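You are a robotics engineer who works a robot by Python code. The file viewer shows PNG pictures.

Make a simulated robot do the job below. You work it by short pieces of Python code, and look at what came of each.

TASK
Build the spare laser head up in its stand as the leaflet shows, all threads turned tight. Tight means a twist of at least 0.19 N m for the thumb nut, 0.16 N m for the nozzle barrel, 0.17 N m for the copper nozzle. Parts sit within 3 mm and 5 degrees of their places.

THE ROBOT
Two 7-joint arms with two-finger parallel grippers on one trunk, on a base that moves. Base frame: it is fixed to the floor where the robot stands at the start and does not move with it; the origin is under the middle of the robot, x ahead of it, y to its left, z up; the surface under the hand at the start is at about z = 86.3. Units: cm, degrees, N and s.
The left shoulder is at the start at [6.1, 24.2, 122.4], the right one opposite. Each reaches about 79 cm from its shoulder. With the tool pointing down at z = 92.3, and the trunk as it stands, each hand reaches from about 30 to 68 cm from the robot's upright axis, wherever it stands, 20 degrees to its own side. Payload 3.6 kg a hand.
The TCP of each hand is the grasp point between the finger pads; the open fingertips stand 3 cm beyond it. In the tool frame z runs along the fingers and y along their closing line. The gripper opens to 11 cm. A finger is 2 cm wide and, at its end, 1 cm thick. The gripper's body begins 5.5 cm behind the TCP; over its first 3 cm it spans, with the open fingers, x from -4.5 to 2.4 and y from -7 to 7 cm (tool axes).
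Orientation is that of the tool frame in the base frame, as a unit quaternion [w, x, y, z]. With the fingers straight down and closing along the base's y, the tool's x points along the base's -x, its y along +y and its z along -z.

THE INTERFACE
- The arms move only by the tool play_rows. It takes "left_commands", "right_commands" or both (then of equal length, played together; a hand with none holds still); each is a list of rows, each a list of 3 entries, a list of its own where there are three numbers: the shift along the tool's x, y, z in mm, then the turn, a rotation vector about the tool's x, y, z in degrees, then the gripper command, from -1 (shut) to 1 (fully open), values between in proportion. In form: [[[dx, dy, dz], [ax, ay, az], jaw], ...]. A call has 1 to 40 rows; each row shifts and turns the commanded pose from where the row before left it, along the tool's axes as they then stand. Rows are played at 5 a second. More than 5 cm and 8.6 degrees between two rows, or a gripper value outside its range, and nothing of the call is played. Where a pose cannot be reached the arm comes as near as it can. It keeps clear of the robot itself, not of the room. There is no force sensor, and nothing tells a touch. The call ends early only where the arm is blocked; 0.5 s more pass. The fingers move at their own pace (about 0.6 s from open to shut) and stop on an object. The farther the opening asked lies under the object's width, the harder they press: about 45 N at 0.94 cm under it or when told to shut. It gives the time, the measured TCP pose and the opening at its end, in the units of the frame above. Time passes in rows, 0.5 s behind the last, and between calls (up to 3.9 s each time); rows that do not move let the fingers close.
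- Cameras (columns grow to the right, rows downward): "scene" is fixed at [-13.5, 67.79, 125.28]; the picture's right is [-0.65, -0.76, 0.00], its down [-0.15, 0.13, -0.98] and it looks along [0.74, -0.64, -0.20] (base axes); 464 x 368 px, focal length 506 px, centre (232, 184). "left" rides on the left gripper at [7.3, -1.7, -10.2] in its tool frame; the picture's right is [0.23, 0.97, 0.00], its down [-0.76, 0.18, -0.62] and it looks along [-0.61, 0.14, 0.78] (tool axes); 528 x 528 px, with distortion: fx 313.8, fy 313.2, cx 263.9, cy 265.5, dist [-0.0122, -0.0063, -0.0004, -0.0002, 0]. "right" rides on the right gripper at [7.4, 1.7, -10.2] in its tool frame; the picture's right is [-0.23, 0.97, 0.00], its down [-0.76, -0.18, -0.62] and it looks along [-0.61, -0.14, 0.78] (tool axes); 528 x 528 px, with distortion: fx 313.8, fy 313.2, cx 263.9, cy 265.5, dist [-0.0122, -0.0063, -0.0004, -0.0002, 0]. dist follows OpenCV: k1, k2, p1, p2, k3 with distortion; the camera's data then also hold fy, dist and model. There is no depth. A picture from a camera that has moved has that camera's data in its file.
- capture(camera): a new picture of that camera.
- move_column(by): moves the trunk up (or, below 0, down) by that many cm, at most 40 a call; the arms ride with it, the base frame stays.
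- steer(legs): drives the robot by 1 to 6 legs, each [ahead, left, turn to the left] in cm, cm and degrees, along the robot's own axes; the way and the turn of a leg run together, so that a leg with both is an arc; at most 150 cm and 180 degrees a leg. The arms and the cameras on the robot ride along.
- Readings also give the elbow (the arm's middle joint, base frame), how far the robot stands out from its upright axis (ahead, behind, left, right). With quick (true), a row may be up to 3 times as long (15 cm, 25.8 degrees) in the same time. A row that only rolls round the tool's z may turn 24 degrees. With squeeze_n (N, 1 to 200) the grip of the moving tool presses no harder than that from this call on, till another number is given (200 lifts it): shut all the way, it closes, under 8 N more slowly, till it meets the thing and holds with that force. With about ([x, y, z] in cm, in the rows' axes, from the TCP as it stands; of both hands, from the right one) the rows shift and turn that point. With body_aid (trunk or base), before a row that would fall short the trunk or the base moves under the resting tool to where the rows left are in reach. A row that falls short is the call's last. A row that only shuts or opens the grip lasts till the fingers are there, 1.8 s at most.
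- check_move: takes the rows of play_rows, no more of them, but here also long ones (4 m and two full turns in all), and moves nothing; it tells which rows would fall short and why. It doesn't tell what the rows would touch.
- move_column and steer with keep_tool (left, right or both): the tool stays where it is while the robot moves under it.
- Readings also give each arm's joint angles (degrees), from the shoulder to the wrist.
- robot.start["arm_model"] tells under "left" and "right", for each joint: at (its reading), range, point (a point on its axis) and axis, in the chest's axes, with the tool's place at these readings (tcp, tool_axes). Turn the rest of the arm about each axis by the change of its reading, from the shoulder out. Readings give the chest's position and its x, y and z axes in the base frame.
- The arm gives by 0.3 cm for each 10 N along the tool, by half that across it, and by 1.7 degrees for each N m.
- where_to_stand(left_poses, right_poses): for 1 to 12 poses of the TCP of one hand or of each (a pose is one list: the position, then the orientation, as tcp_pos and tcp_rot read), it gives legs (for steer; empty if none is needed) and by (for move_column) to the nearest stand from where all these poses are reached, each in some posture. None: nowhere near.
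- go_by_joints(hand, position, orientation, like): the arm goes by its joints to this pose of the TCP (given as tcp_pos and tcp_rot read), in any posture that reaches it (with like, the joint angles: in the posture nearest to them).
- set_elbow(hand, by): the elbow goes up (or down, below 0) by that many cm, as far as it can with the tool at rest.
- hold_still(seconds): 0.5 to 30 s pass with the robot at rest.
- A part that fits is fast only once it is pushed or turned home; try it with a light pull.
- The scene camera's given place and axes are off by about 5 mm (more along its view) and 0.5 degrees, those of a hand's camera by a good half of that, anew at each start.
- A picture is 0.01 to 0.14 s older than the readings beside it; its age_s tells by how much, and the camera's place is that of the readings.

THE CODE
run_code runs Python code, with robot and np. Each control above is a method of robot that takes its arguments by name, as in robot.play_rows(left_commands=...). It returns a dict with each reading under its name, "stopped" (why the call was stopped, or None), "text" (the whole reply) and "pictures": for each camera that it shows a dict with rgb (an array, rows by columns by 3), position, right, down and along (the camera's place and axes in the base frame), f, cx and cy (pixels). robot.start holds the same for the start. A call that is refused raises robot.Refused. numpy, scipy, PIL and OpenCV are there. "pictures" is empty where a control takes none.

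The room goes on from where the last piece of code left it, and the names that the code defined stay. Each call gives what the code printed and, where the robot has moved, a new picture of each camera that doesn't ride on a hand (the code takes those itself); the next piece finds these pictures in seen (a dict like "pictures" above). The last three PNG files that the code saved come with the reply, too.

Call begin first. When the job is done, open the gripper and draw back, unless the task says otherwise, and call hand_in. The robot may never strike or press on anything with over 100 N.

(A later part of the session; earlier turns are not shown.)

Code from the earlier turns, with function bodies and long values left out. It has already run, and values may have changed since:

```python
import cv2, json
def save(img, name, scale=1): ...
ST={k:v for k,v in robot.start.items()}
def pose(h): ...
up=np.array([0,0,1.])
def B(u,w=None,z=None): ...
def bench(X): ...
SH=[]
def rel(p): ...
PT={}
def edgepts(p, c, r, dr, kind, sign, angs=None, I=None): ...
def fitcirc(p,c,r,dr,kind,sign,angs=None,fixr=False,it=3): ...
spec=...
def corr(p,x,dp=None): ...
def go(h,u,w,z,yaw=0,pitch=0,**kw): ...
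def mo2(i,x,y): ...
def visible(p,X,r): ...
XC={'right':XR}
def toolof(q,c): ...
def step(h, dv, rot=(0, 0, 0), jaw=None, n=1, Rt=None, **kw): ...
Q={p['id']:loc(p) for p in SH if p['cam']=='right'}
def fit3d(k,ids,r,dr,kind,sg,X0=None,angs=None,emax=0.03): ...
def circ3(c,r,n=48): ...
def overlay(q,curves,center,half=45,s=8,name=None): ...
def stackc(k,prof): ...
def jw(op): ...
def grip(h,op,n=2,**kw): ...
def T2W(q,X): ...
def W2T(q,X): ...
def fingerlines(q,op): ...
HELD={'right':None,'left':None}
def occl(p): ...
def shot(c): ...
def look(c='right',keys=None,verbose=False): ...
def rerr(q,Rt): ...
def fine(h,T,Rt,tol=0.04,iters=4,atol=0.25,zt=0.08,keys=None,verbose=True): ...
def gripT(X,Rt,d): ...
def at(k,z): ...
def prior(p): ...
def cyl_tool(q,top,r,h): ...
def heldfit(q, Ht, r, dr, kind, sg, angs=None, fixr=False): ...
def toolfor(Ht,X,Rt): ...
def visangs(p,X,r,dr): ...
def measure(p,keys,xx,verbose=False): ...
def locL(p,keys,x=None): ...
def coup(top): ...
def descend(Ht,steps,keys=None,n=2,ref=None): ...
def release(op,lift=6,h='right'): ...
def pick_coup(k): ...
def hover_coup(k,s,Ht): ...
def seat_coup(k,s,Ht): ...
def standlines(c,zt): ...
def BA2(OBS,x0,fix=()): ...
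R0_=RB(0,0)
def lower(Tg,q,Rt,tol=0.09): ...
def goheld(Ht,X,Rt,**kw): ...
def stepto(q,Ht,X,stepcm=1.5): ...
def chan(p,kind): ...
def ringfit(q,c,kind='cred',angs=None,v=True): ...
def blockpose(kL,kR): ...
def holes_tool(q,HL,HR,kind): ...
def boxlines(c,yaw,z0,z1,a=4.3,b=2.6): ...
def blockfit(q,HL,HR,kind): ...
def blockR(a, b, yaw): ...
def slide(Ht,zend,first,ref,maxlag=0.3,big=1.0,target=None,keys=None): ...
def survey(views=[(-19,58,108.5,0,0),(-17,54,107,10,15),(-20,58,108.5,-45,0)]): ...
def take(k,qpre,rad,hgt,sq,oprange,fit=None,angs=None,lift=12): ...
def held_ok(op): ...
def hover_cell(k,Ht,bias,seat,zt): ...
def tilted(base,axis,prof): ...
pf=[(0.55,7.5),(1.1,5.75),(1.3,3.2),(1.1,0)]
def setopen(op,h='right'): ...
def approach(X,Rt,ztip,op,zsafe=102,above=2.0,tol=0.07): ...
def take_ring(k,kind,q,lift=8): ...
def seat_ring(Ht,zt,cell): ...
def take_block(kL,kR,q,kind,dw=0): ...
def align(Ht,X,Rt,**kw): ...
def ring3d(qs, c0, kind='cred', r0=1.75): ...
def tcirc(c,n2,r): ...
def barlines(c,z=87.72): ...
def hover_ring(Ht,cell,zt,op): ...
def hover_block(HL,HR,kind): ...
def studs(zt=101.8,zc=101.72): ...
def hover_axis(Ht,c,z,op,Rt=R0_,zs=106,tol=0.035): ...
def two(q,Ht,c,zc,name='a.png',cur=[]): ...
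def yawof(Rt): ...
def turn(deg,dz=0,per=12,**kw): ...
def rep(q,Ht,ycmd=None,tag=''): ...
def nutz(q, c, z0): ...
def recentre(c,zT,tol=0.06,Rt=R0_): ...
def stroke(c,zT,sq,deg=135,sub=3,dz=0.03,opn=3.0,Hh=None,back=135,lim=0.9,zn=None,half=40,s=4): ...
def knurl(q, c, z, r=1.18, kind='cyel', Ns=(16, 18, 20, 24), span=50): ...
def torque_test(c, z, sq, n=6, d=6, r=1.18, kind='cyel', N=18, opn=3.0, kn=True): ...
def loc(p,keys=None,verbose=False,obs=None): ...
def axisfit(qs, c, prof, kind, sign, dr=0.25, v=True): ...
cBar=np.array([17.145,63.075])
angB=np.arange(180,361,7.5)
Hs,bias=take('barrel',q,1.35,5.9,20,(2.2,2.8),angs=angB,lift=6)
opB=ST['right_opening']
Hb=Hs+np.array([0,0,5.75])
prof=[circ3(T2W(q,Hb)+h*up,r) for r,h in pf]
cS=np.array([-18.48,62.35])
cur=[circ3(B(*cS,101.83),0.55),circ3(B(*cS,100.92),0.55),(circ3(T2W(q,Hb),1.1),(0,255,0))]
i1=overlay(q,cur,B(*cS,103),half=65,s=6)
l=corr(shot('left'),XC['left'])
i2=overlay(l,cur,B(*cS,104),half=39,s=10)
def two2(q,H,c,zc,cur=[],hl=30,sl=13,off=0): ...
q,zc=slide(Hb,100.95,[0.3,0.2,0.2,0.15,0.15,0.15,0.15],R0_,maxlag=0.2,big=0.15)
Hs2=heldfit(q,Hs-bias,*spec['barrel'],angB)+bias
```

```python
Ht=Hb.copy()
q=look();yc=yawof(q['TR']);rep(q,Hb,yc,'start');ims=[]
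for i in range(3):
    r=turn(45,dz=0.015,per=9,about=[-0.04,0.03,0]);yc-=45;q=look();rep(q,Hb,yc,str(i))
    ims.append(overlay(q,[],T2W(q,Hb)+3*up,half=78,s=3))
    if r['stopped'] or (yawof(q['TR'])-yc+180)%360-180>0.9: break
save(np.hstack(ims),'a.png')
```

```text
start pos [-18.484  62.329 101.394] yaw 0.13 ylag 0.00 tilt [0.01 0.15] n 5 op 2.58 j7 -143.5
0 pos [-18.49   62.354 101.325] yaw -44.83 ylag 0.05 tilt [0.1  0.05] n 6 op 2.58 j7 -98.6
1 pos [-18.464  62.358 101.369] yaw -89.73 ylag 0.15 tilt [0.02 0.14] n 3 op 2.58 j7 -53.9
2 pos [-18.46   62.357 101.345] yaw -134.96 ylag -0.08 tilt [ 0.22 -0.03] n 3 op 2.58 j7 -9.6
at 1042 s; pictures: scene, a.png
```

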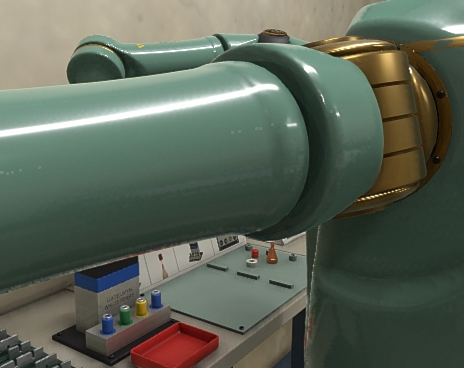

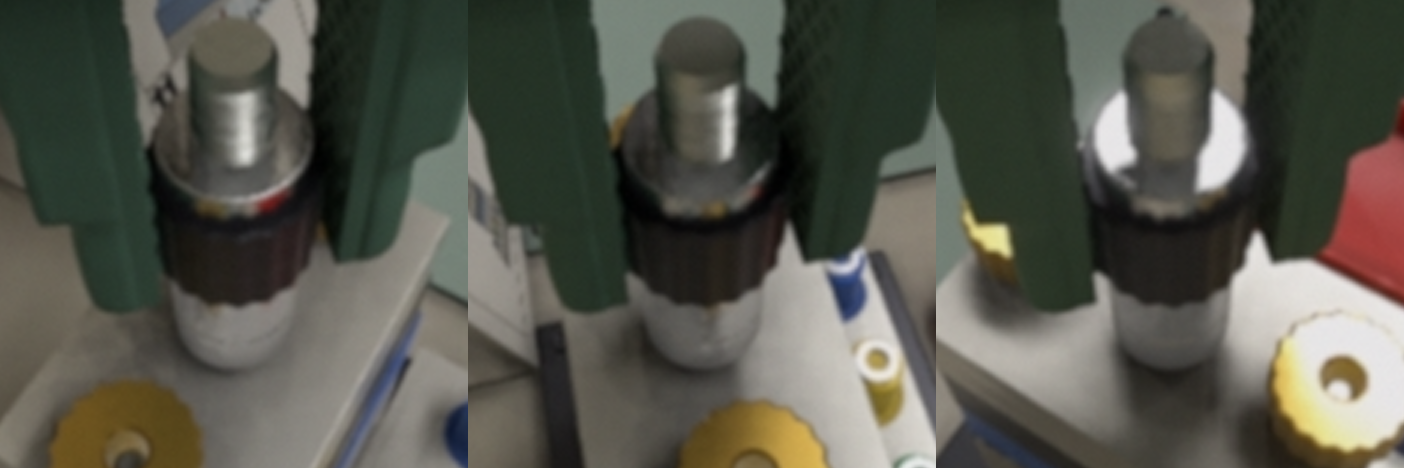

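```python
def ztcp(): return pose('right')[0][2]
print('z',ztcp())
for d in(0.15,0.12,0.12,0.13):
    step('right',(0,0,d),n=2,Rt=q['TR']);q=look();print(d,round(ztcp(),3),end=' ');rep(q,Hb)
```

```text
z 107.38
0.15 107.38  pos [-18.432  62.389 101.299] yaw -135.1  tilt [ 0.19 -0.11] n 4 op 2.58 j7 -9.5
0.12 107.38  pos [-18.449  62.367 101.345] yaw -135.04  tilt [ 0.19 -0.11] n 3 op 2.58 j7 -9.5
0.12 107.38  pos [-18.459  62.348 101.343] yaw -135.04  tilt [ 0.23 -0.03] n 3 op 2.58 j7 -9.3
0.13 107.38  pos [-18.455  62.376 101.38 ] yaw -135.05  tilt [ 0.18 -0.14] n 2 op 2.58 j7 -9.3
at 1045 s; pictures: scene
```

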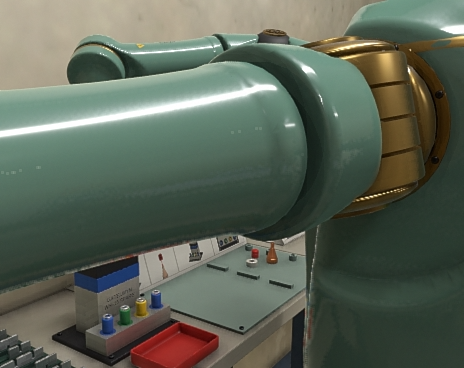

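```python
step('right',(0,0,-0.25),n=2,Rt=q['TR'])
def barz(q,c,z0):
    f=fitcirc(q,B(*c,z0),1.12,0.2,'lum',-1,angB,fixr=True)
    if f is None: return None
    d=bench(f[0])[:2]-c;cb=bench(q['position']);v=c-cb[:2];t=np.linalg.norm(v)/(cb[2]-z0);v/=np.linalg.norm(v)
    return round(z0+(d@v-0.04)/t-5.75,3),round(float(d@[v[1],-v[0]]),3),round(f[2],3)
def strokeB(c,zT,sq,deg=135,sub=3,dz=0.03,opn=3.8,back=135,lim=0.9,zfun=None,H=np.array([0,0,2.5]),half=70,s=3):
    grip('right',opn,n=2,squeeze_n=200);assert ST['right_opening']>opn-0.3
    turn(-back,per=20)
    import io,contextlib
    with contextlib.redirect_stdout(io.StringIO()): q=recentre(c,zT)
    if zfun: print(' part z',zfun(q),end=' ')
    grip('right',0,n=3,squeeze_n=sq)
    q=look();yc=yawof(q['TR']);ims=[overlay(q,[],T2W(q,H),half=half,s=s)];lags=[];ops=[ST['right_opening']];done=0
    for i in range(sub):
        r=turn(deg/sub,dz=dz/sub);yc-=deg/sub;done+=deg/sub;q=look();lags.append((yawof(q['TR'])-yc+180)%360-180);ops.append(ST['right_opening']);ims.append(overlay(q,[],T2W(q,H),half=half,s=s))
        if r['stopped'] or lags[-1]>lim: break
    print('lags',np.round(lags,2),'op',ops,'tcp',bench(q['T']),'done',done)
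    while len(ims)<sub+1: ims.append(0*ims[0])
    return q,np.hstack(ims),lags,done
cS=np.array([-18.47,62.35])
rows=[]
for k in range(3):
    q,im,lags,done=strokeB(cS,107.2,20,zfun=lambda q:barz(q,cS,107.0));rows.append(im)
    if done<135 or max(lags)>0.45: break
save(np.vstack(rows),'a.png')
```

```text
part z (np.float64(101.289), -0.027, 0.004) lags [0.06 0.1  0.03] op [2.61, 2.61, 2.61, 2.61] tcp [-18.509  62.397 107.163] done 135.0
 part z (np.float64(101.289), -0.005, 0.004) lags [0.14 0.01 0.02] op [2.57, 2.57, 2.57, 2.57] tcp [-18.459  62.359 107.188] done 135.0
 part z (np.float64(101.185), -0.022, 0.004) lags [-0.19 -0.13 -0.09] op [2.52, 2.52, 2.52, 2.52] tcp [-18.418  62.323 107.252] done 135.0
at 1070 s; pictures: scene, a.png
```

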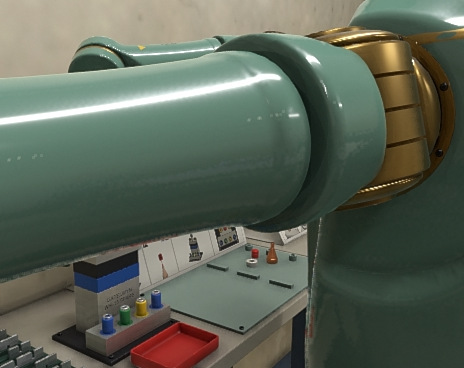

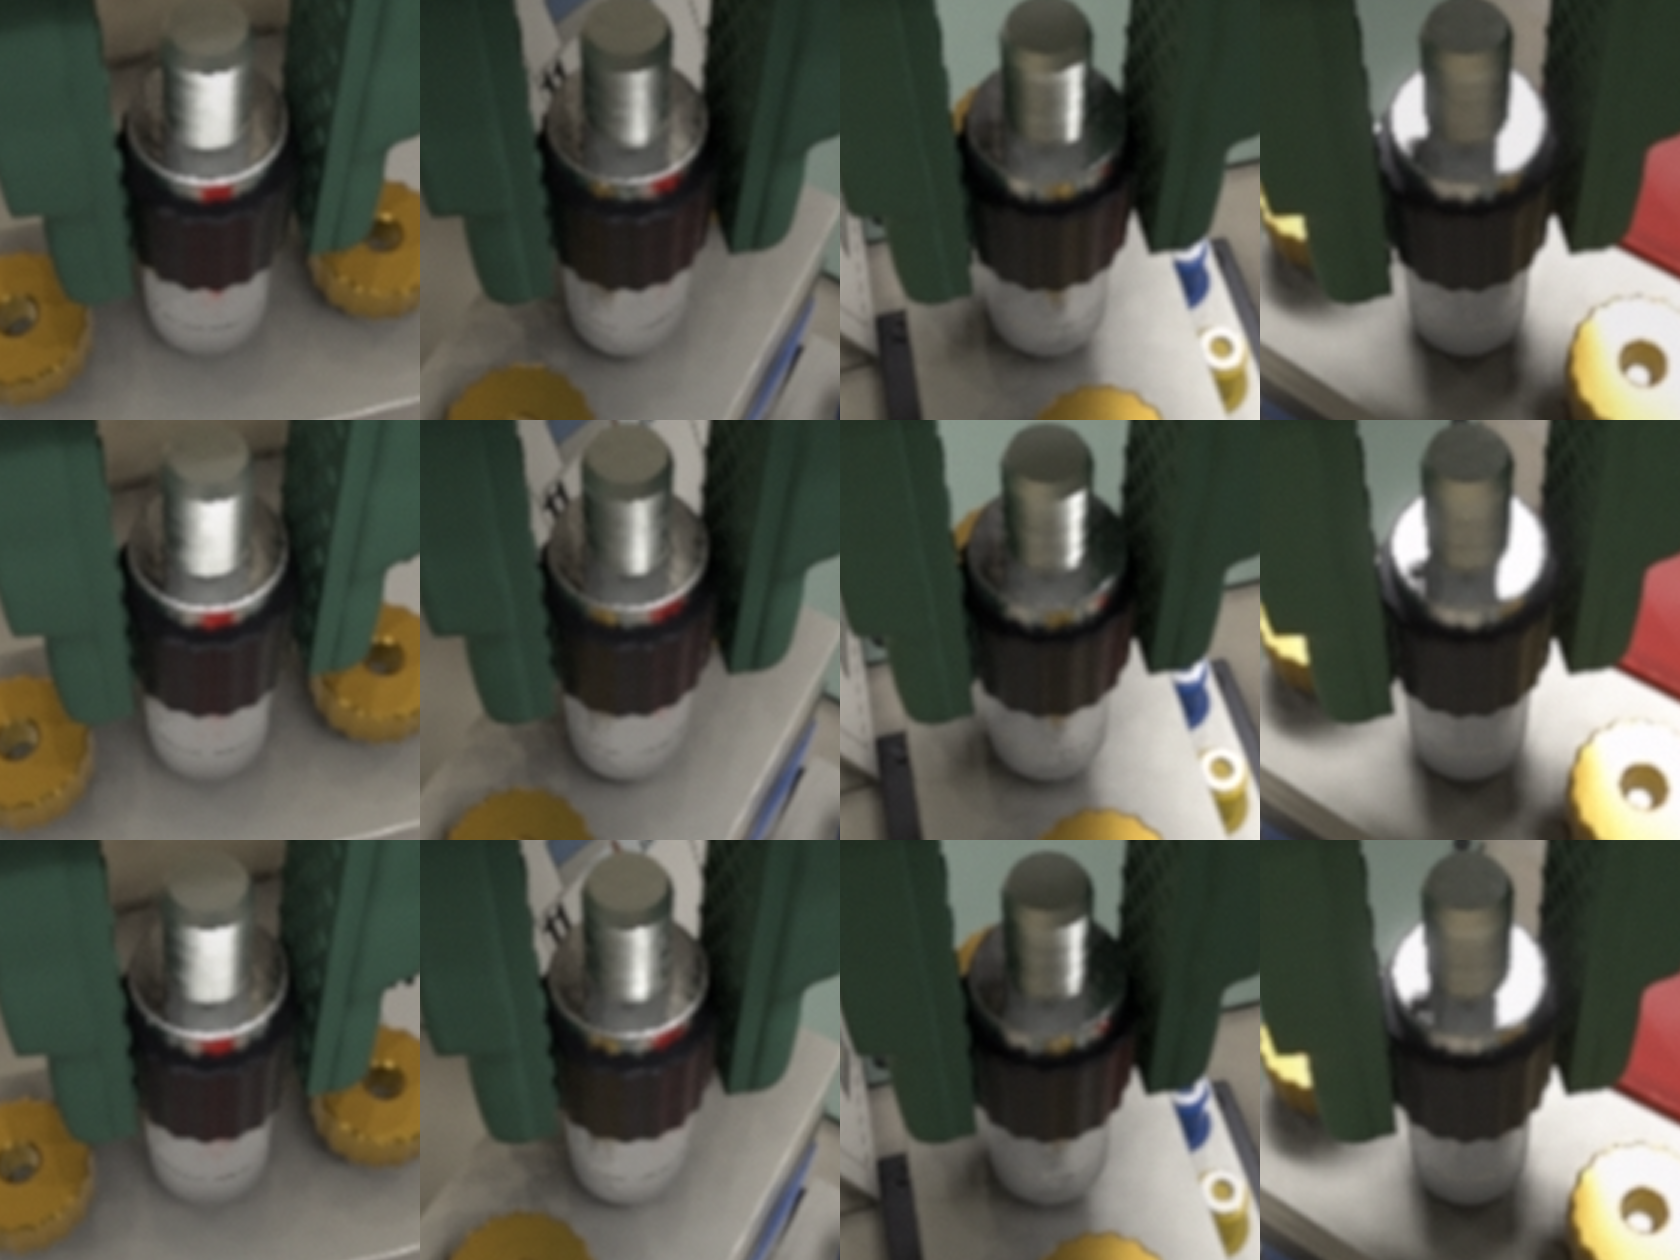

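```python
rows=[]
for k in range(3):
    q,im,lags,done=strokeB(cS,107.1,20,zfun=lambda q:barz(q,cS,106.9),lim=0.45);rows.append(im)
    if done<135 or max(lags)>0.45: break
save(np.vstack(rows),'a.png')
```

```text
part z (np.float64(101.106), -0.018, 0.005) lags [0.02 0.03 0.08] op [2.57, 2.57, 2.57, 2.57] tcp [-18.434  62.352 107.061] done 135.0
 part z (np.float64(101.067), -0.014, 0.005) lags [-0.12 -0.25 -0.2 ] op [2.63, 2.63, 2.63, 2.63] tcp [-18.433  62.351 107.031] done 135.0
 part z (np.float64(101.023), -0.009, 0.003) lags [ 0.09  0.09 -0.01] op [2.58, 2.58, 2.58, 2.52] tcp [-18.459  62.322 107.121] done 135.0
at 1094 s; pictures: scene, a.png
```

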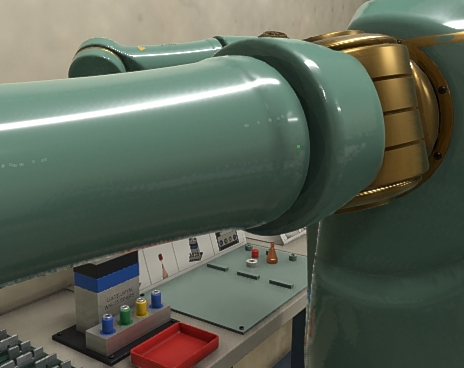

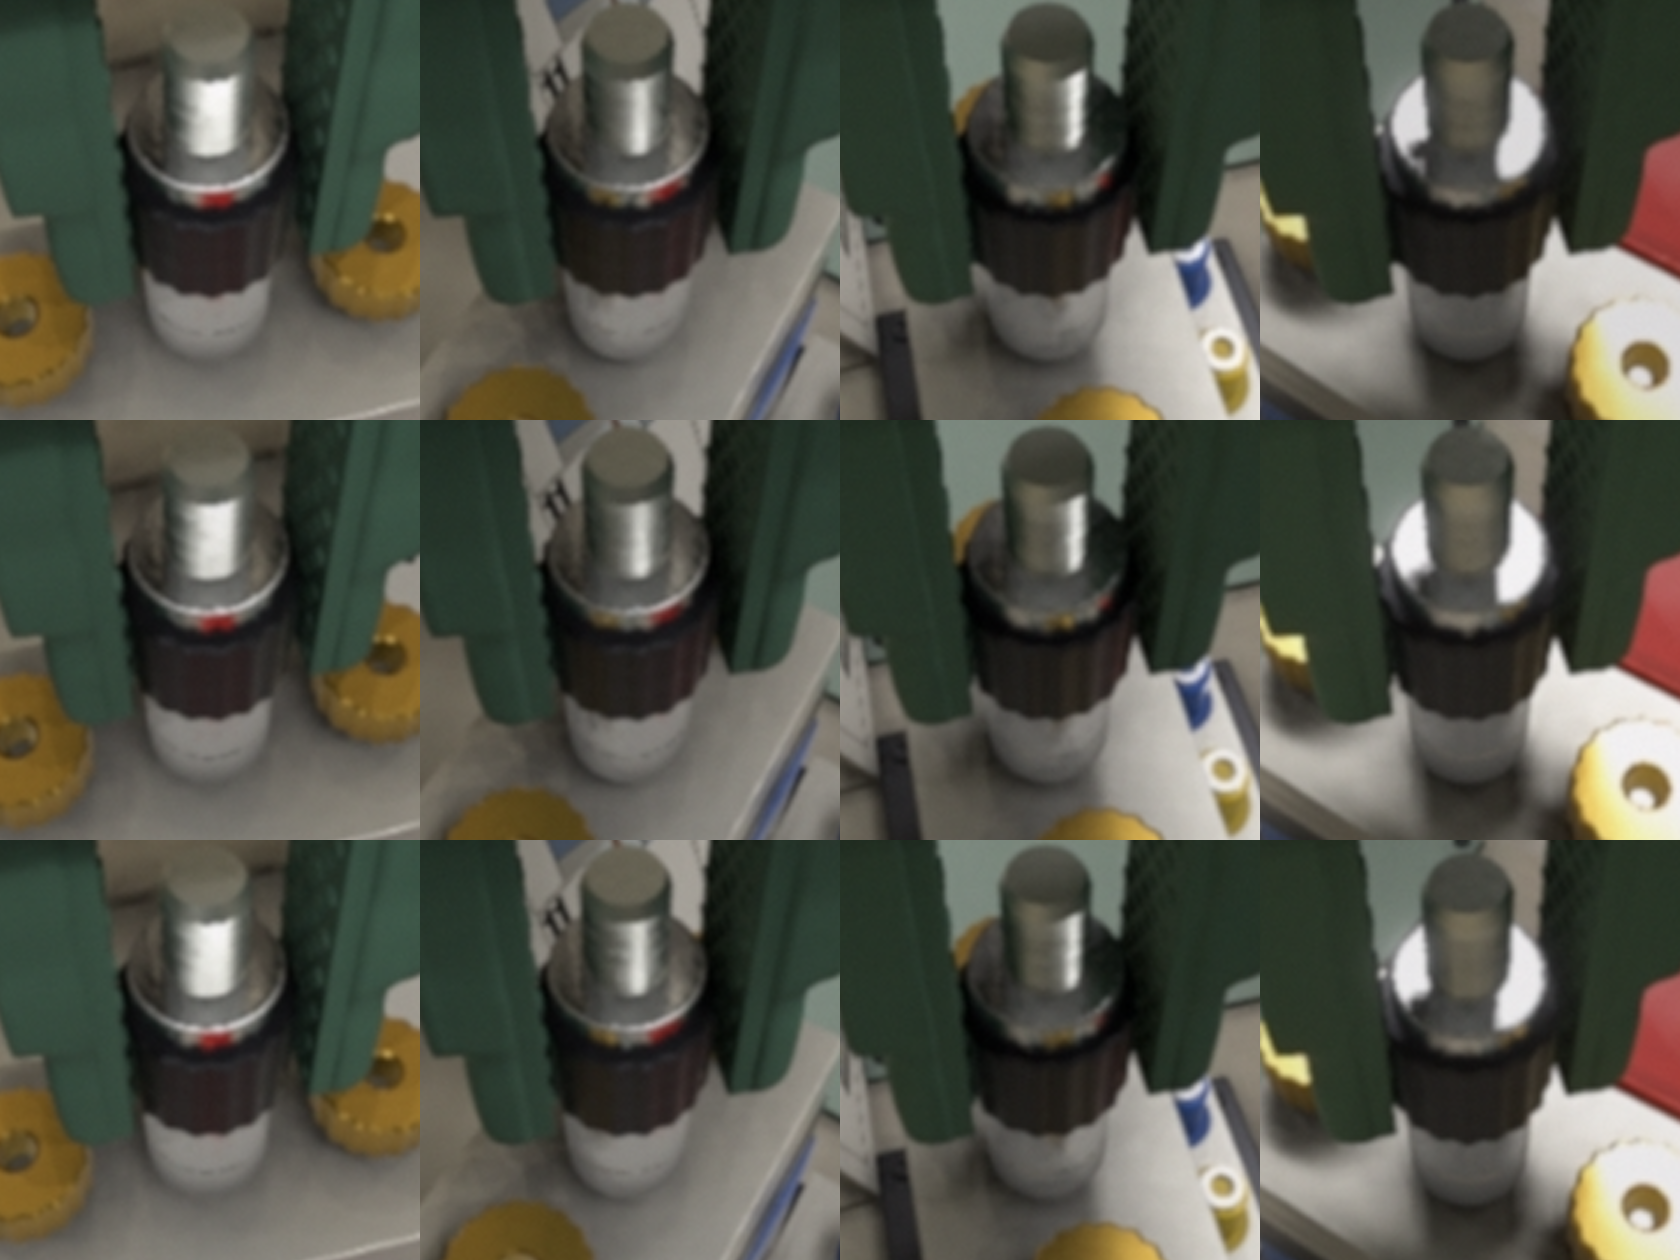

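```python
def knurlB(q,c,z,Ns=(12,14,16,18,20,24),r=1.28,kind='lum',sign=1,span=42,side=270):
    y=yawof(q['TR'])-10;angs=side+y+10+np.arange(-span,span+0.1,1.5)
    E=edgepts(q,B(*c,z),r,0.25,kind,sign,angs);P_=bench(E[:,:3])[:,:2]-c
    a=np.unwrap(np.arctan2(P_[:,1],P_[:,0]));rr=np.hypot(*P_.T);out={}
    for N in Ns:
        A=np.c_[np.ones_like(a),np.cos(a),np.sin(a),np.cos(N*a),np.sin(N*a)];s=np.linalg.lstsq(A,rr,rcond=None)[0]
        out[N]=(round(float(np.hypot(s[3],s[4])),3),round(float(np.degrees(np.arctan2(s[4],s[3]))/N),1))
    return out
ids=sorted(Q.keys())[-4:]
for i in ids: print(round(yawof(Q[i]['TR']),1),knurlB(Q[i],cS,104.2))
```

```text
0.0 {12: (0.004, 14.6), 14: (0.001, -10.5), 16: (0.013, -1.0), 18: (0.021, 8.6), 20: (0.018, -1.2), 24: (0.004, 6.6)}
-44.9 {12: (0.004, -3.2), 14: (0.001, -1.3), 16: (0.011, -1.4), 18: (0.021, 3.4), 20: (0.02, 7.7), 24: (0.001, -7.1)}
-89.9 {12: (0.002, -12.6), 14: (0.001, 6.0), 16: (0.009, -0.1), 18: (0.018, -0.6), 20: (0.02, -0.6), 24: (0.002, -1.9)}
-135.0 {12: (0.008, 8.8), 14: (0.002, 6.0), 16: (0.014, 6.1), 18: (0.025, 0.5), 20: (0.017, -4.2), 24: (0.007, -1.8)}
at 1094 s; pictures: none, as the robot has not moved
```

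```python
def ttest(c,sq,kf,n=6,d=6,opn=3.8,lim=1.3):
    q=look();yc=yawof(q['TR']);y0=yc;print('open',kf(q))
    grip('right',0,n=3,squeeze_n=sq);q=look();print('sq',sq,'closed lag',round(yawof(q['TR'])-yc,2),'op',ST['right_opening'],kf(q))
    for i in range(n):
        rr=turn(d,per=3);yc-=d;q=look();lag=yawof(q['TR'])-yc
        print('  turned',(i+1)*d,'lag',round(lag,2),'Nm',round(lag/1.7,2),'op',ST['right_opening'],kf(q),'pos',bench(q['T']))
        if rr['stopped'] or lag>lim: break
    tot=y0-yc
    grip('right',opn,n=2,squeeze_n=200);q=look();print('  opened lag',round(yawof(q['TR'])-yc,2),kf(q))
    turn(-tot-8);turn(8);return look()
grip('right',3.8,n=2,squeeze_n=200);turn(-135,per=20);q=recentre(cS,107.0);turn(-8);turn(8)
q=look();print(barz(q,cS,106.7),bench(q['T']))
kfB=lambda q:knurlB(q,cS,104.15,(18,))
q=ttest(cS,30,kfB,n=6,d=5)
print(barz(q,cS,106.7),kfB(q))
save(two2(q,np.array([0,0,6.07]),cS,102,off=3),'a.png')
```

```text
align n 5 res 0.25 err [ 0.011  0.073 -0.047] ang [-0.207 -0.16   0.149]
 align n 5 res 0.4 err [ 0.021  0.003 -0.06 ] ang [-0.164 -0.207  0.14 ]
(np.float64(100.95), 0.01, 0.005) [-18.48   62.42  107.001]
open {18: (0.024, 0.4)}
sq 30 closed lag -0.02 op 2.55 {18: (0.026, -0.2)}
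  turned 5 lag 0.14 Nm 0.08 op 2.55 {18: (0.027, -4.9)} pos [-18.455  62.383 107.046]
  turned 10 lag 0.29 Nm 0.17 op 2.55 {18: (0.027, -9.5)} pos [-18.442  62.401 107.022]
  turned 15 lag 0.22 Nm 0.13 op 2.55 {18: (0.026, 6.0)} pos [-18.409  62.393 107.017]
  turned 20 lag 0.12 Nm 0.07 op 2.55 {18: (0.026, 0.4)} pos [-18.44   62.383 107.035]
  turned 25 lag 0.41 Nm 0.24 op 2.55 {18: (0.021, -5.6)} pos [-18.443  62.39  107.026]
  turned 30 lag 0.32 Nm 0.19 op 2.55 {18: (0.022, 9.1)} pos [-18.437  62.41  107.024]
  opened lag 0.15 {18: (0.024, 10.0)}
(np.float64(100.967), -0.003, 0.003) {18: (0.022, 10.0)}
at 1107 s; pictures: scene, a.png
```

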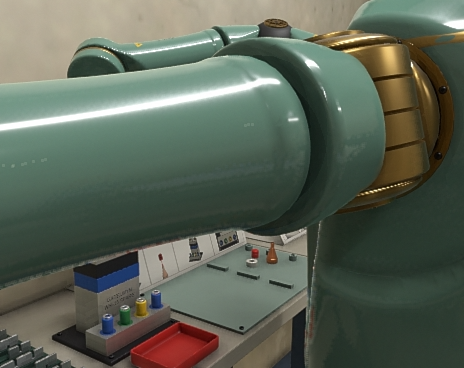

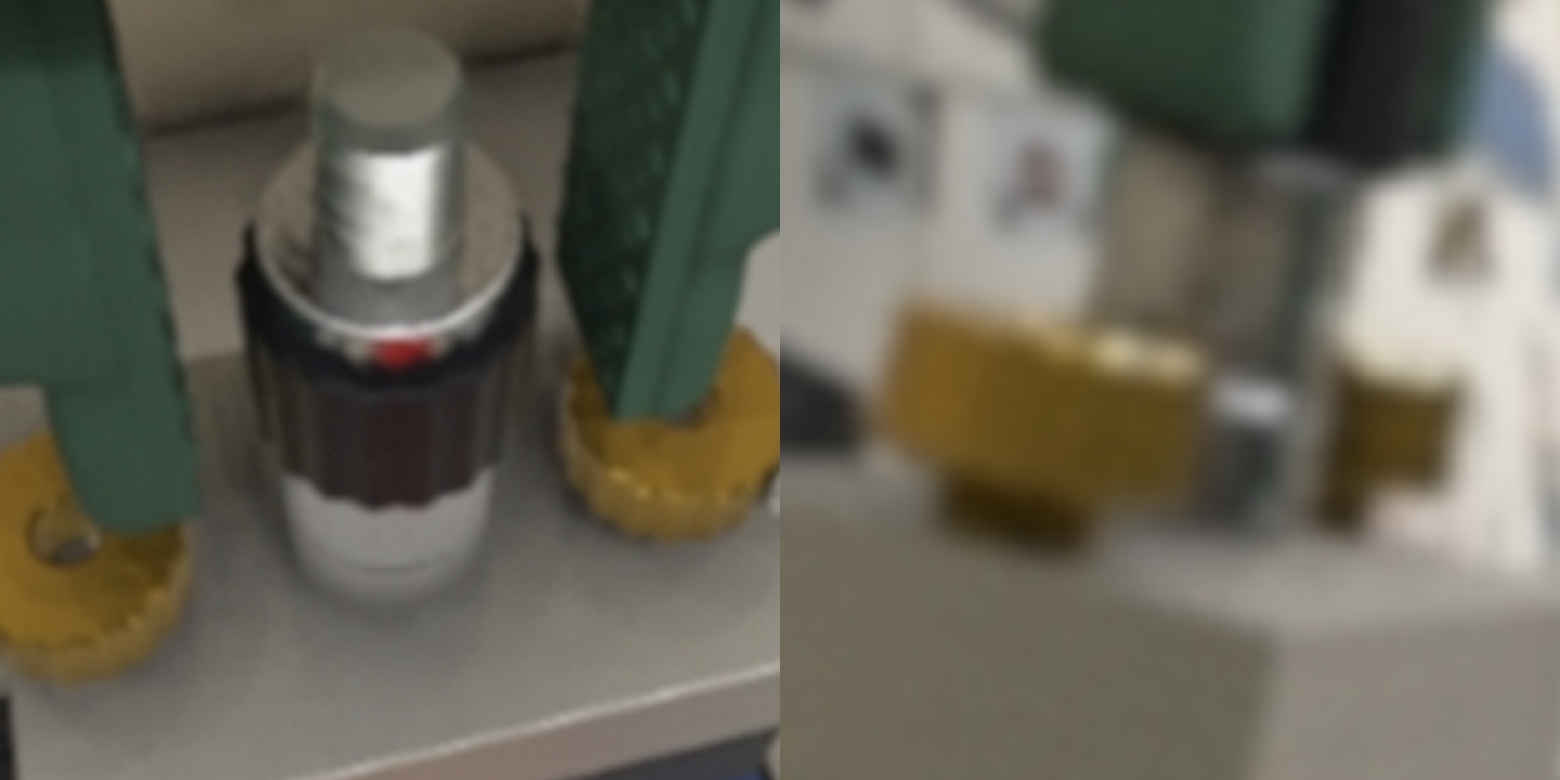

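```python
def ttest2(sq,kf,n=12,d=8,opn=3.8,lim=1.3,N=18,sliplim=9):
    per=360/N;ph=lambda q:list(kf(q).values())[0][1]
    q=look();yc=yawof(q['TR']);y0=yc;p0=ph(q);print('open',kf(q))
    grip('right',0,n=3,squeeze_n=sq);q=look();print('sq',sq,'closed lag',round(yawof(q['TR'])-yc,2),'op',ST['right_opening'],kf(q))
    pl=ph(q);tot=0
    for i in range(n):
        rr=turn(d,per=4);yc-=d;q=look();lag=(yawof(q['TR'])-yc+180)%360-180
        p=ph(q);dm=((pl-p)-d/2+per/2)%per-per/2+d/2;tot+=dm;pl=p
        print('  hand',(i+1)*d,'part',round(tot,1),'lag',round(lag,2),'Nm',round(lag/1.7,2),'op',ST['right_opening'],'amp',list(kf(q).values())[0][0],'pos',bench(q['T']))
        if rr['stopped'] or lag>lim or (i+1)*d-tot>sliplim: break
    t=y0-yc
    grip('right',opn,n=2,squeeze_n=200);q=look();print('  opened lag',round((yawof(q['TR'])-yc+180)%360-180,2),kf(q))
    turn(-t-8,per=20);turn(8);q=look();print('  back',kf(q));return q
q=ttest2(30,kfB,n=15,d=8)
print(barz(q,cS,106.7))
```

```text
open {18: (0.022, 9.8)}
sq 30 closed lag -0.03 op 2.58 {18: (0.021, 9.4)}
  hand 8 part 7.0 lag 0.07 Nm 0.04 op 2.58 amp 0.021 pos [-18.423  62.395 107.037]
  hand 16 part 16.0 lag 0.2 Nm 0.11 op 2.58 amp 0.023 pos [-18.438  62.43  107.039]
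  hand 24 part 23.8 lag 0.28 Nm 0.17 op 2.58 amp 0.023 pos [-18.426  62.414 107.015]
  hand 32 part 32.1 lag 0.1 Nm 0.06 op 2.58 amp 0.021 pos [-18.42   62.41  107.018]
  hand 40 part 39.4 lag 0.34 Nm 0.2 op 2.58 amp 0.021 pos [-18.407  62.397 107.004]
  hand 48 part 47.6 lag 0.17 Nm 0.1 op 2.58 amp 0.02 pos [-18.399  62.388 107.013]
  hand 56 part 55.2 lag 0.12 Nm 0.07 op 2.58 amp 0.02 pos [-18.406  62.36  107.012]
  hand 64 part 64.1 lag 0.19 Nm 0.11 op 2.58 amp 0.02 pos [-18.408  62.381 107.023]
  hand 72 part 71.6 lag -0.21 Nm -0.12 op 2.58 amp 0.019 pos [-18.378  62.351 106.994]
  hand 80 part 81.0 lag -0.2 Nm -0.12 op 2.58 amp 0.02 pos [-18.382  62.38  107.027]
  hand 88 part 87.2 lag 0.18 Nm 0.1 op 2.58 amp 0.02 pos [-18.39   62.327 107.011]
  hand 96 part 96.4 lag 0.46 Nm 0.27 op 2.58 amp 0.018 pos [-18.372  62.342 106.965]
  hand 104 part 99.5 lag 0.57 Nm 0.34 op 2.61 amp 0.019 pos [-18.453  62.326 106.978]
  hand 112 part 101.4 lag 0.24 Nm 0.14 op 2.6 amp 0.023 pos [-18.436  62.359 107.056]
  opened lag 0.2 {18: (0.019, 8.3)}
  back {18: (0.016, 9.6)}
(np.float64(100.885), 0.011, 0.005)
at 1122 s; pictures: scene
```

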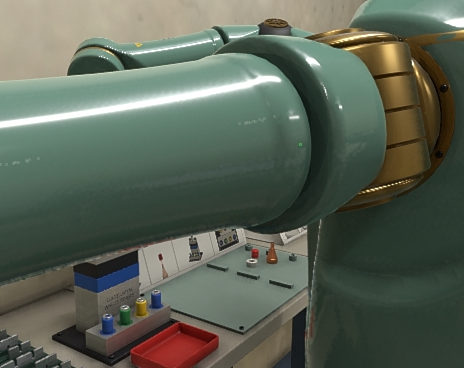

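```python
q=recentre(cS,107.0);turn(-8);turn(8)
q=ttest2(32,kfB,n=7,d=3,sliplim=18)
print(barz(q,cS,106.7))
```

```text
align n 5 res 0.4 err [ 0.05   0.024 -0.039] ang [-0.143 -0.017  0.023]
open {18: (0.019, 9.7)}
sq 32 closed lag -0.01 op 2.61 {18: (0.02, 9.0)}
  hand 3 part 0.1 lag 0.65 Nm 0.38 op 2.61 amp 0.021 pos [-18.458  62.406 107.013]
  hand 6 part -0.6 lag 0.13 Nm 0.08 op 2.54 amp 0.024 pos [-18.448  62.424 107.021]
  hand 9 part -0.9 lag 0.41 Nm 0.24 op 2.54 amp 0.027 pos [-18.452  62.405 107.046]
  hand 12 part 0.0 lag 0.48 Nm 0.28 op 2.53 amp 0.026 pos [-18.449  62.38  107.014]
  hand 15 part 0.5 lag 0.02 Nm 0.01 op 2.48 amp 0.02 pos [-18.447  62.411 106.987]
  hand 18 part 1.4 lag 0.84 Nm 0.49 op 2.48 amp 0.02 pos [-18.444  62.386 107.03 ]
  hand 21 part 3.9 lag 0.72 Nm 0.43 op 2.48 amp 0.02 pos [-18.432  62.404 106.998]
  opened lag 0.24 {18: (0.02, 4.7)}
  back {18: (0.022, 4.6)}
(np.float64(100.92), -0.029, 0.005)
at 1132 s; pictures: scene
```

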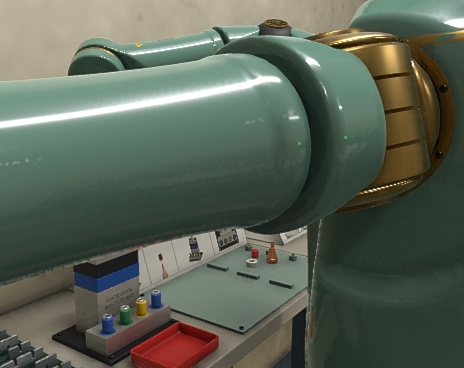

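```python
HELD['right']=None
setopen(5)
q=look();step('right',(0,0,7),n=5,Rt=q['TR'])
setopen(8)
ids=survey([(-18.5,61,114,0,0),(-18.5,61,114,-50,0),(-18.5,62,114,-100,0),(-18.5,58,114.5,0,15)])
qs=[Q[i] if i in Q else SH[i] for i in ids]
print([(q['n'],round(q['res'],2)) for q in qs])
c=axisfit(qs,cS,[(1.3,104.4),(1.3,104.9),(1.3,105.4),(1.3,105.9)],'lum',1)
ims=[overlay(q,[circ3(B(*c,100.92+h),r) for r,h in [(0.58,7.6),(1.1,5.8),(1.3,3.2),(1.1,0)]],B(*c,106),half=65,s=6) for q in qs]
save(np.vstack([np.hstack(ims[:2]),np.hstack(ims[2:])]),'a.png')
```

```text
[(5, np.float64(0.27)), (4, np.float64(0.13)), (5, np.float64(0.22)), (5, np.float64(0.27))]
axis [-18.483  62.368] res [-0.007  0.014 -0.01  -0.005] r [1.31 1.29 1.3  1.29]
at 1143 s; pictures: scene, a.png
```

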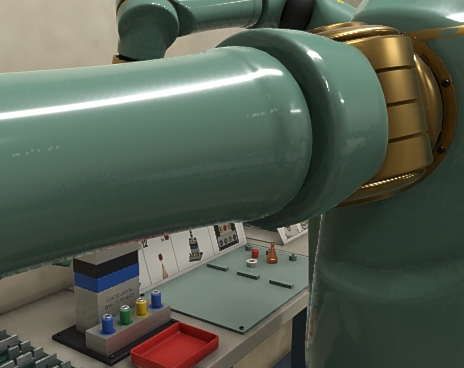

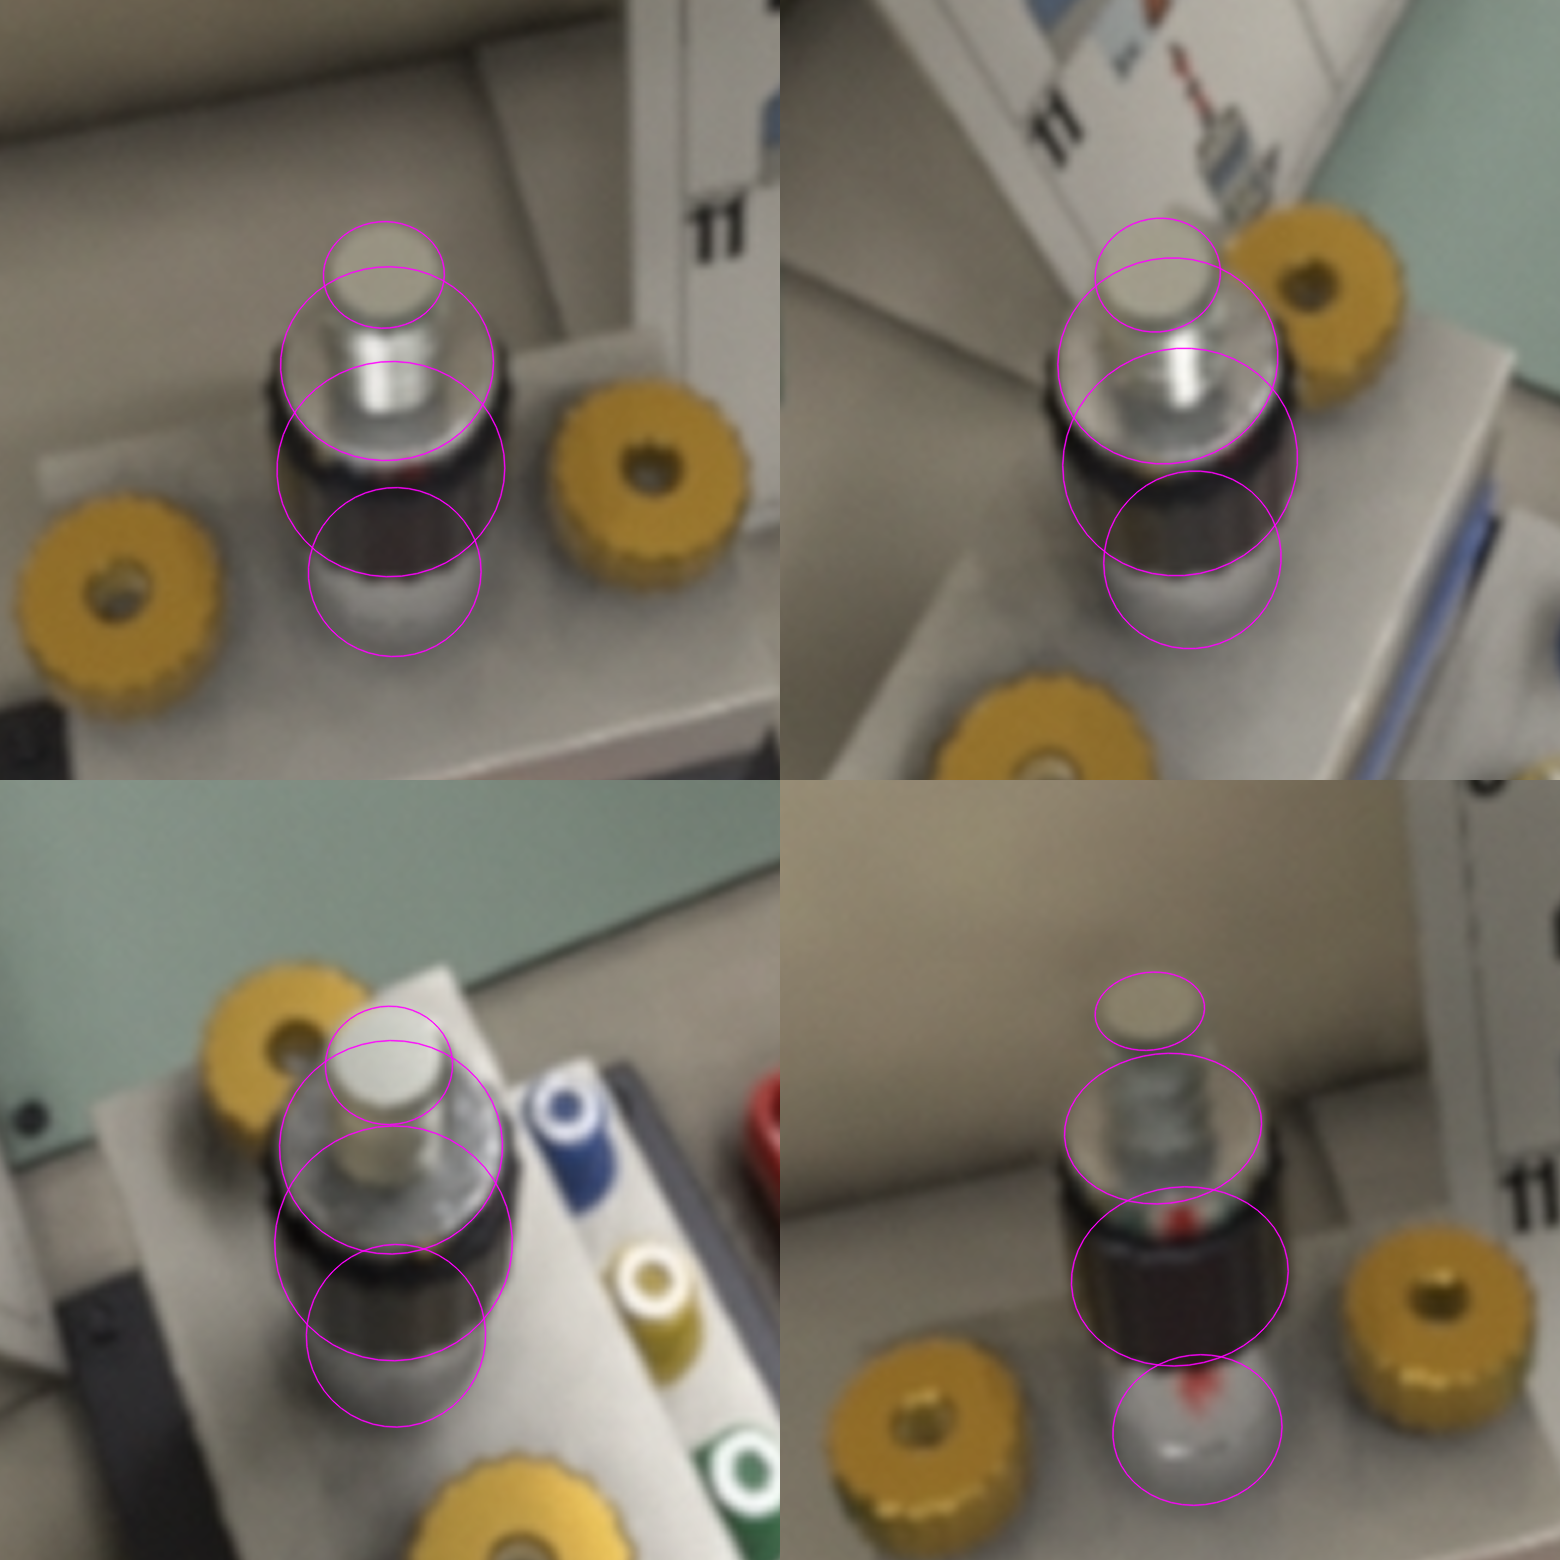

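```python
cS=np.array([-18.483,62.368])
go('right',-4,58,114);go('right',15,57,104)
q=look();print(q['used'],bench(PT['white']))
setopen(3.4)
Tg,q=approach(PT['white'],R0_,86.92,3.4,zsafe=100,above=2.2)
f=fitcirc(q,PT['white'],*spec['white']);print(bench(f[0]),f[1:])
f2=fitcirc(q,PT['white'],1.15,0.2,'lum',-1,np.arange(0,181,7.5));print(bench(f2[0]),f2[1:])
cur=[circ3(PT['white'],0.62),circ3(PT['white'],1.15),circ3(PT['white']-1.06*up,1.15)]
i1=overlay(q,cur,PT['white'],half=100,s=4);i2=overlay(q,[],PT['white'],half=40,s=10)
save(np.hstack([i1,i2]),'a.png')
```

```text
['white', 'h0', 'h1', 'h2'] [17.29  58.022 87.784]
 fine n 3 res 0.09 err [-0.039 -0.046 -0.045] ang [0.243 0.081 0.073]
[17.288 58.025 87.784] (np.float64(0.6401040425821772), 0.0060476827144436696, 48)
[17.285 58.014 87.784] (np.float64(1.2055434884911145), 0.004089060731611083, 25)
at 1151 s; pictures: scene, a.png
```

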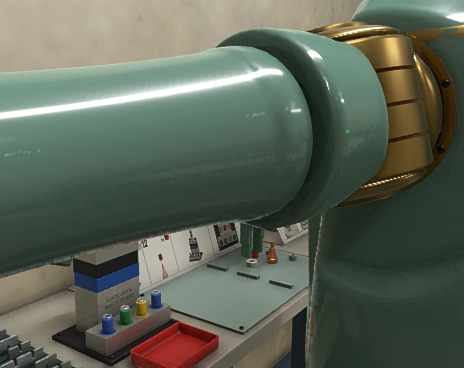

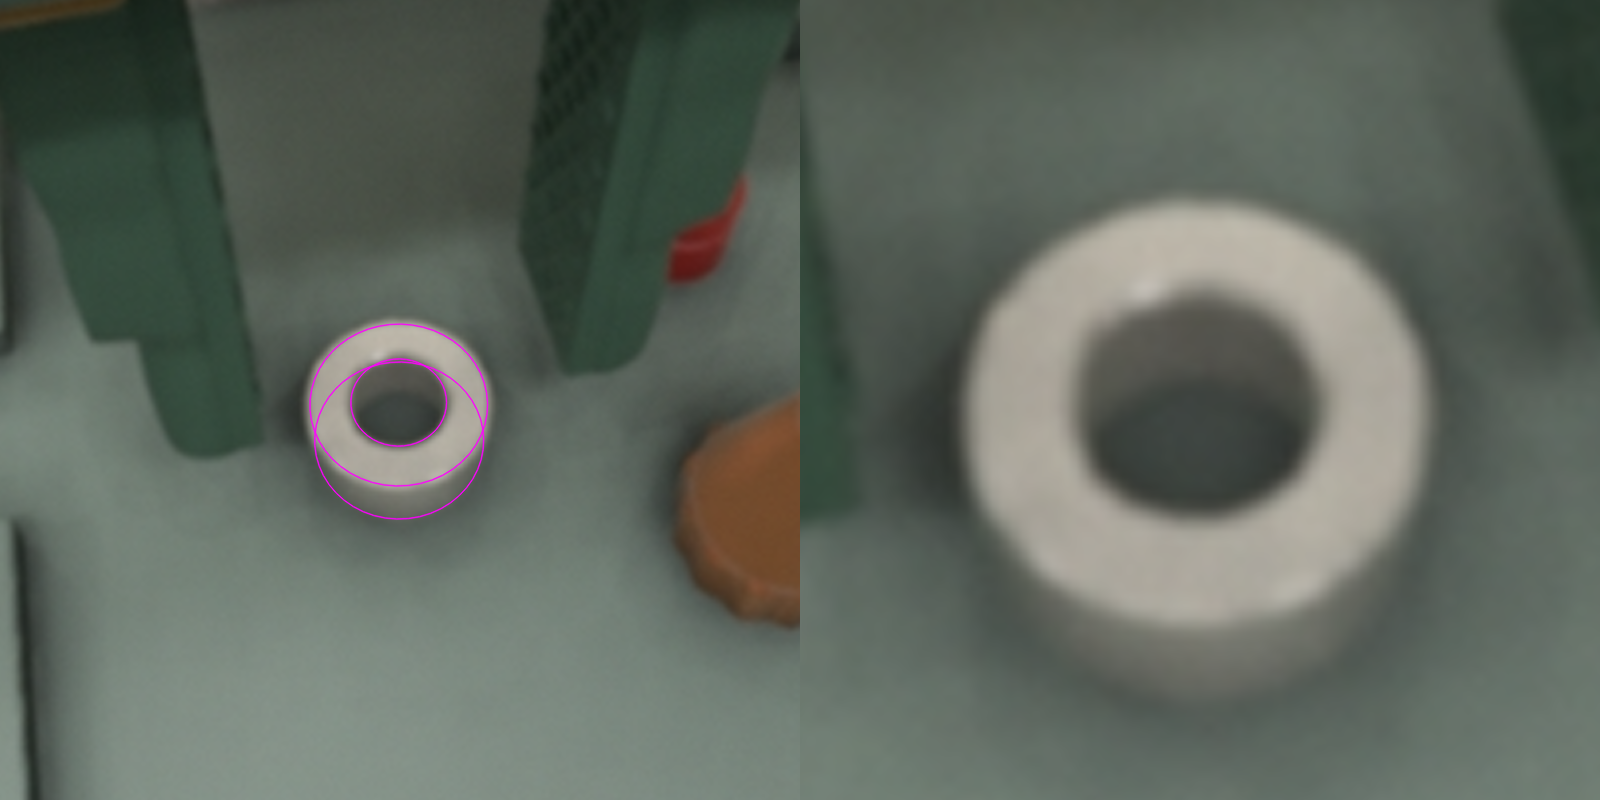

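```python
spec['white']=(0.64,0.25,'lum',1)
q=lower(Tg,q,R0_);print(q['used'],bench(q['T']))
i0=overlay(q,[],PT['white'],half=65,s=6)
Hw,biasW=take('white',q,1.25,1.25,15,(2.0,2.6),lift=6)
opW=ST['right_opening'];q=look()
i1=overlay(q,[circ3(T2W(q,Hw),0.64),circ3(T2W(q,Hw),1.2),circ3(T2W(q,Hw)-1.06*up,1.2)],T2W(q,Hw),half=65,s=6)
save(np.hstack([i0,i1]),'a.png');print(q['used'])
```

```text
fine n 3 res 0.14 err [-0.009 -0.103 -0.014] ang [0.208 0.037 0.105]
 fine n 3 res 0.17 err [ 0.014  0.005 -0.075] ang [0.217 0.179 0.125]
['white', 'h1', 'h2'] [17.275 58.018 89.995]
grip 2.27 bias [-0.005 -0.001  0.   ]
  held shift [-0.041  0.072  0.   ] r 0.64 e 0.005 48
open 2.27
  held shift [-0.005  0.005  0.   ] r 0.646 e 0.006 48
open 2.27
  held shift [ 0.012 -0.008  0.   ] r 0.648 e 0.007 48
Ht [-0.067  0.01   2.21 ]
['h1', 'h2']
at 1157 s; pictures: scene, a.png
```

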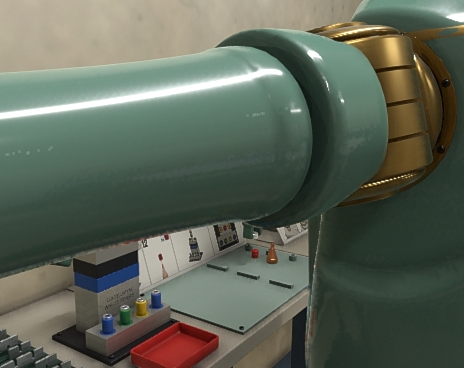

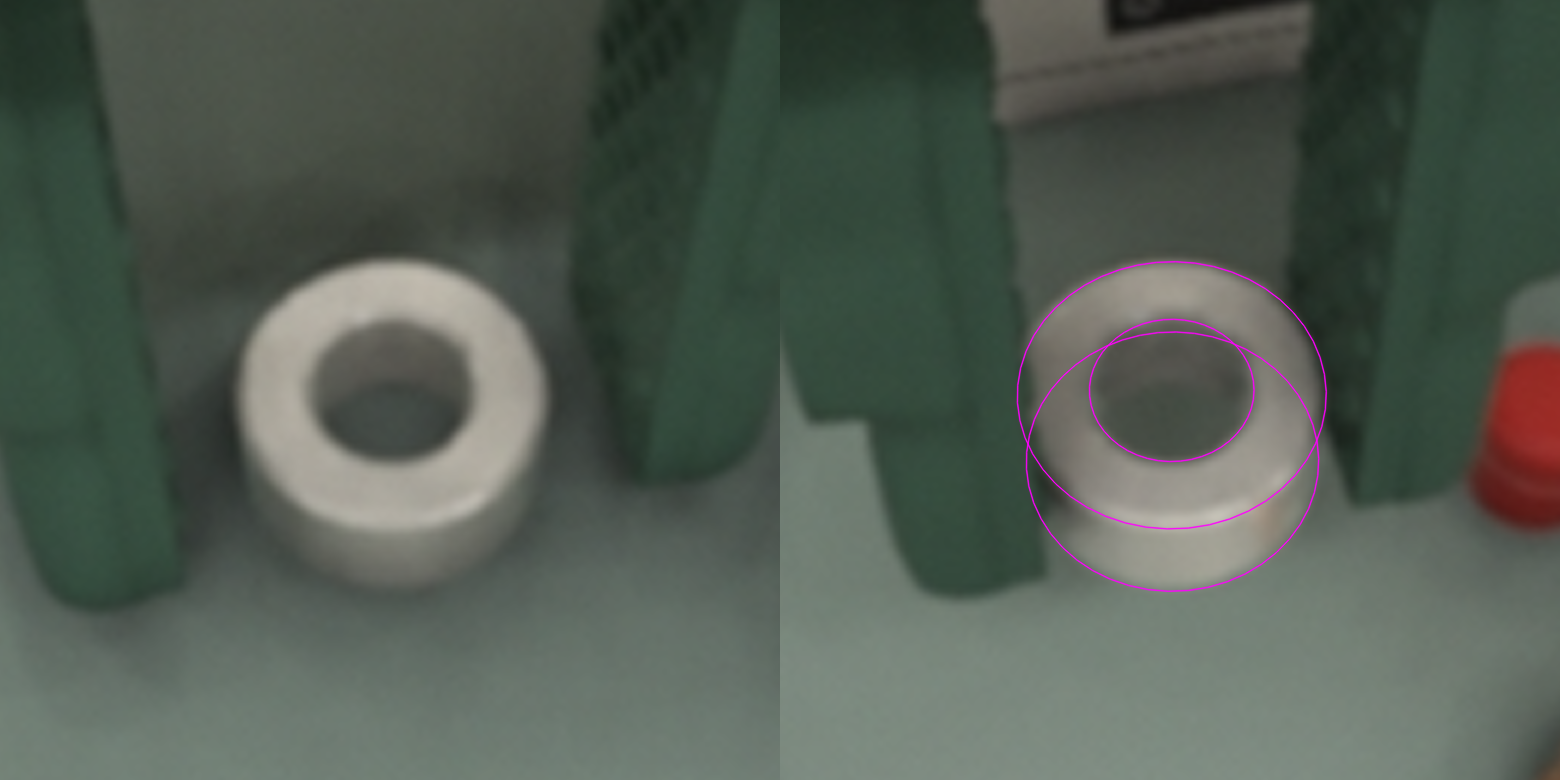

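```python
goheld(Hw,B(5,58,95),R0_,step=1.2);held_ok(opW)
goheld(Hw,B(-4,58,106),R0_,step=1.2);held_ok(opW)
q=hover_axis(Hw,cS,112.3,opW,R0_,112.5,0.05)
Hw2=heldfit(q,Hw-biasW,*spec['white'])+biasW;print(Hw2)
cur=[circ3(B(*cS,108.52),0.58),circ3(B(*cS,106.72),1.1),(circ3(T2W(q,Hw),1.2),(0,255,0)),(circ3(T2W(q,Hw)-1.06*up,1.2),(0,255,0))]
i1=overlay(q,cur,B(*cS,109.5),half=65,s=6)
l=corr(shot('left'),XC['left'])
i2=overlay(l,cur,B(*cS,109.5),half=39,s=10)
save(np.hstack([i1,i2]),'a.png')
```

```text
off by 0.35 0.1 time_s: 1160.0
left_tcp_pos: [42.94, 51.95, 106.89]
left_tcp_rot: [0.462, 0.439, 0.716, -0.284]
left_opening: 11.02
left_joint angles: [81.5, 79.9, -88.2, 111.1, 163.7, -53.4, -67.6]
left_elbow: [7.37, 72.75, 120.58]
right_tcp_pos: [57.18, 10.0, 96.91]
right_tcp_rot: [0.0, -0.131, 0.991, 0.001]
righ
off by 0.35 0.5 time_s: 1163.1
left_tcp_pos: [42.93, 51.94, 106.89]
left_tcp_rot: [0.462, 0.44, 0.716, -0.284]
left_opening: 11.02
left_joint angles: [81.5, 79.9, -88.2, 111.1, 163.7, -53.4, -67.6]
left_elbow: [7.37, 72.75, 120.58]
right_tcp_pos: [54.77, 19.02, 108.47]
right_tcp_rot: [0.003, -0.129, 0.992, -0.003]

 align n 4 res 0.24 err [ 0.045  0.146 -0.026] ang [-0.156 -0.252  0.08 ]
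 align n 5 res 0.27 err [ 0.003 -0.036  0.083] ang [-0.094 -0.06   0.088]
 align n 5 res 0.32 err [ 0.054  0.015 -0.08 ] ang [-0.041 -0.137  0.106]
 align n 5 res 0.37 err [-0.048 -0.004 -0.035] ang [-0.062 -0.098  0.071]
['t0', 't1', 't2', 't3', 'scrBL']
  held shift [-0.002 -0.014  0.   ] r 0.649 e 0.01 48
[-0.053  0.012  2.21 ]
at 1169 s; pictures: scene, a.png
```

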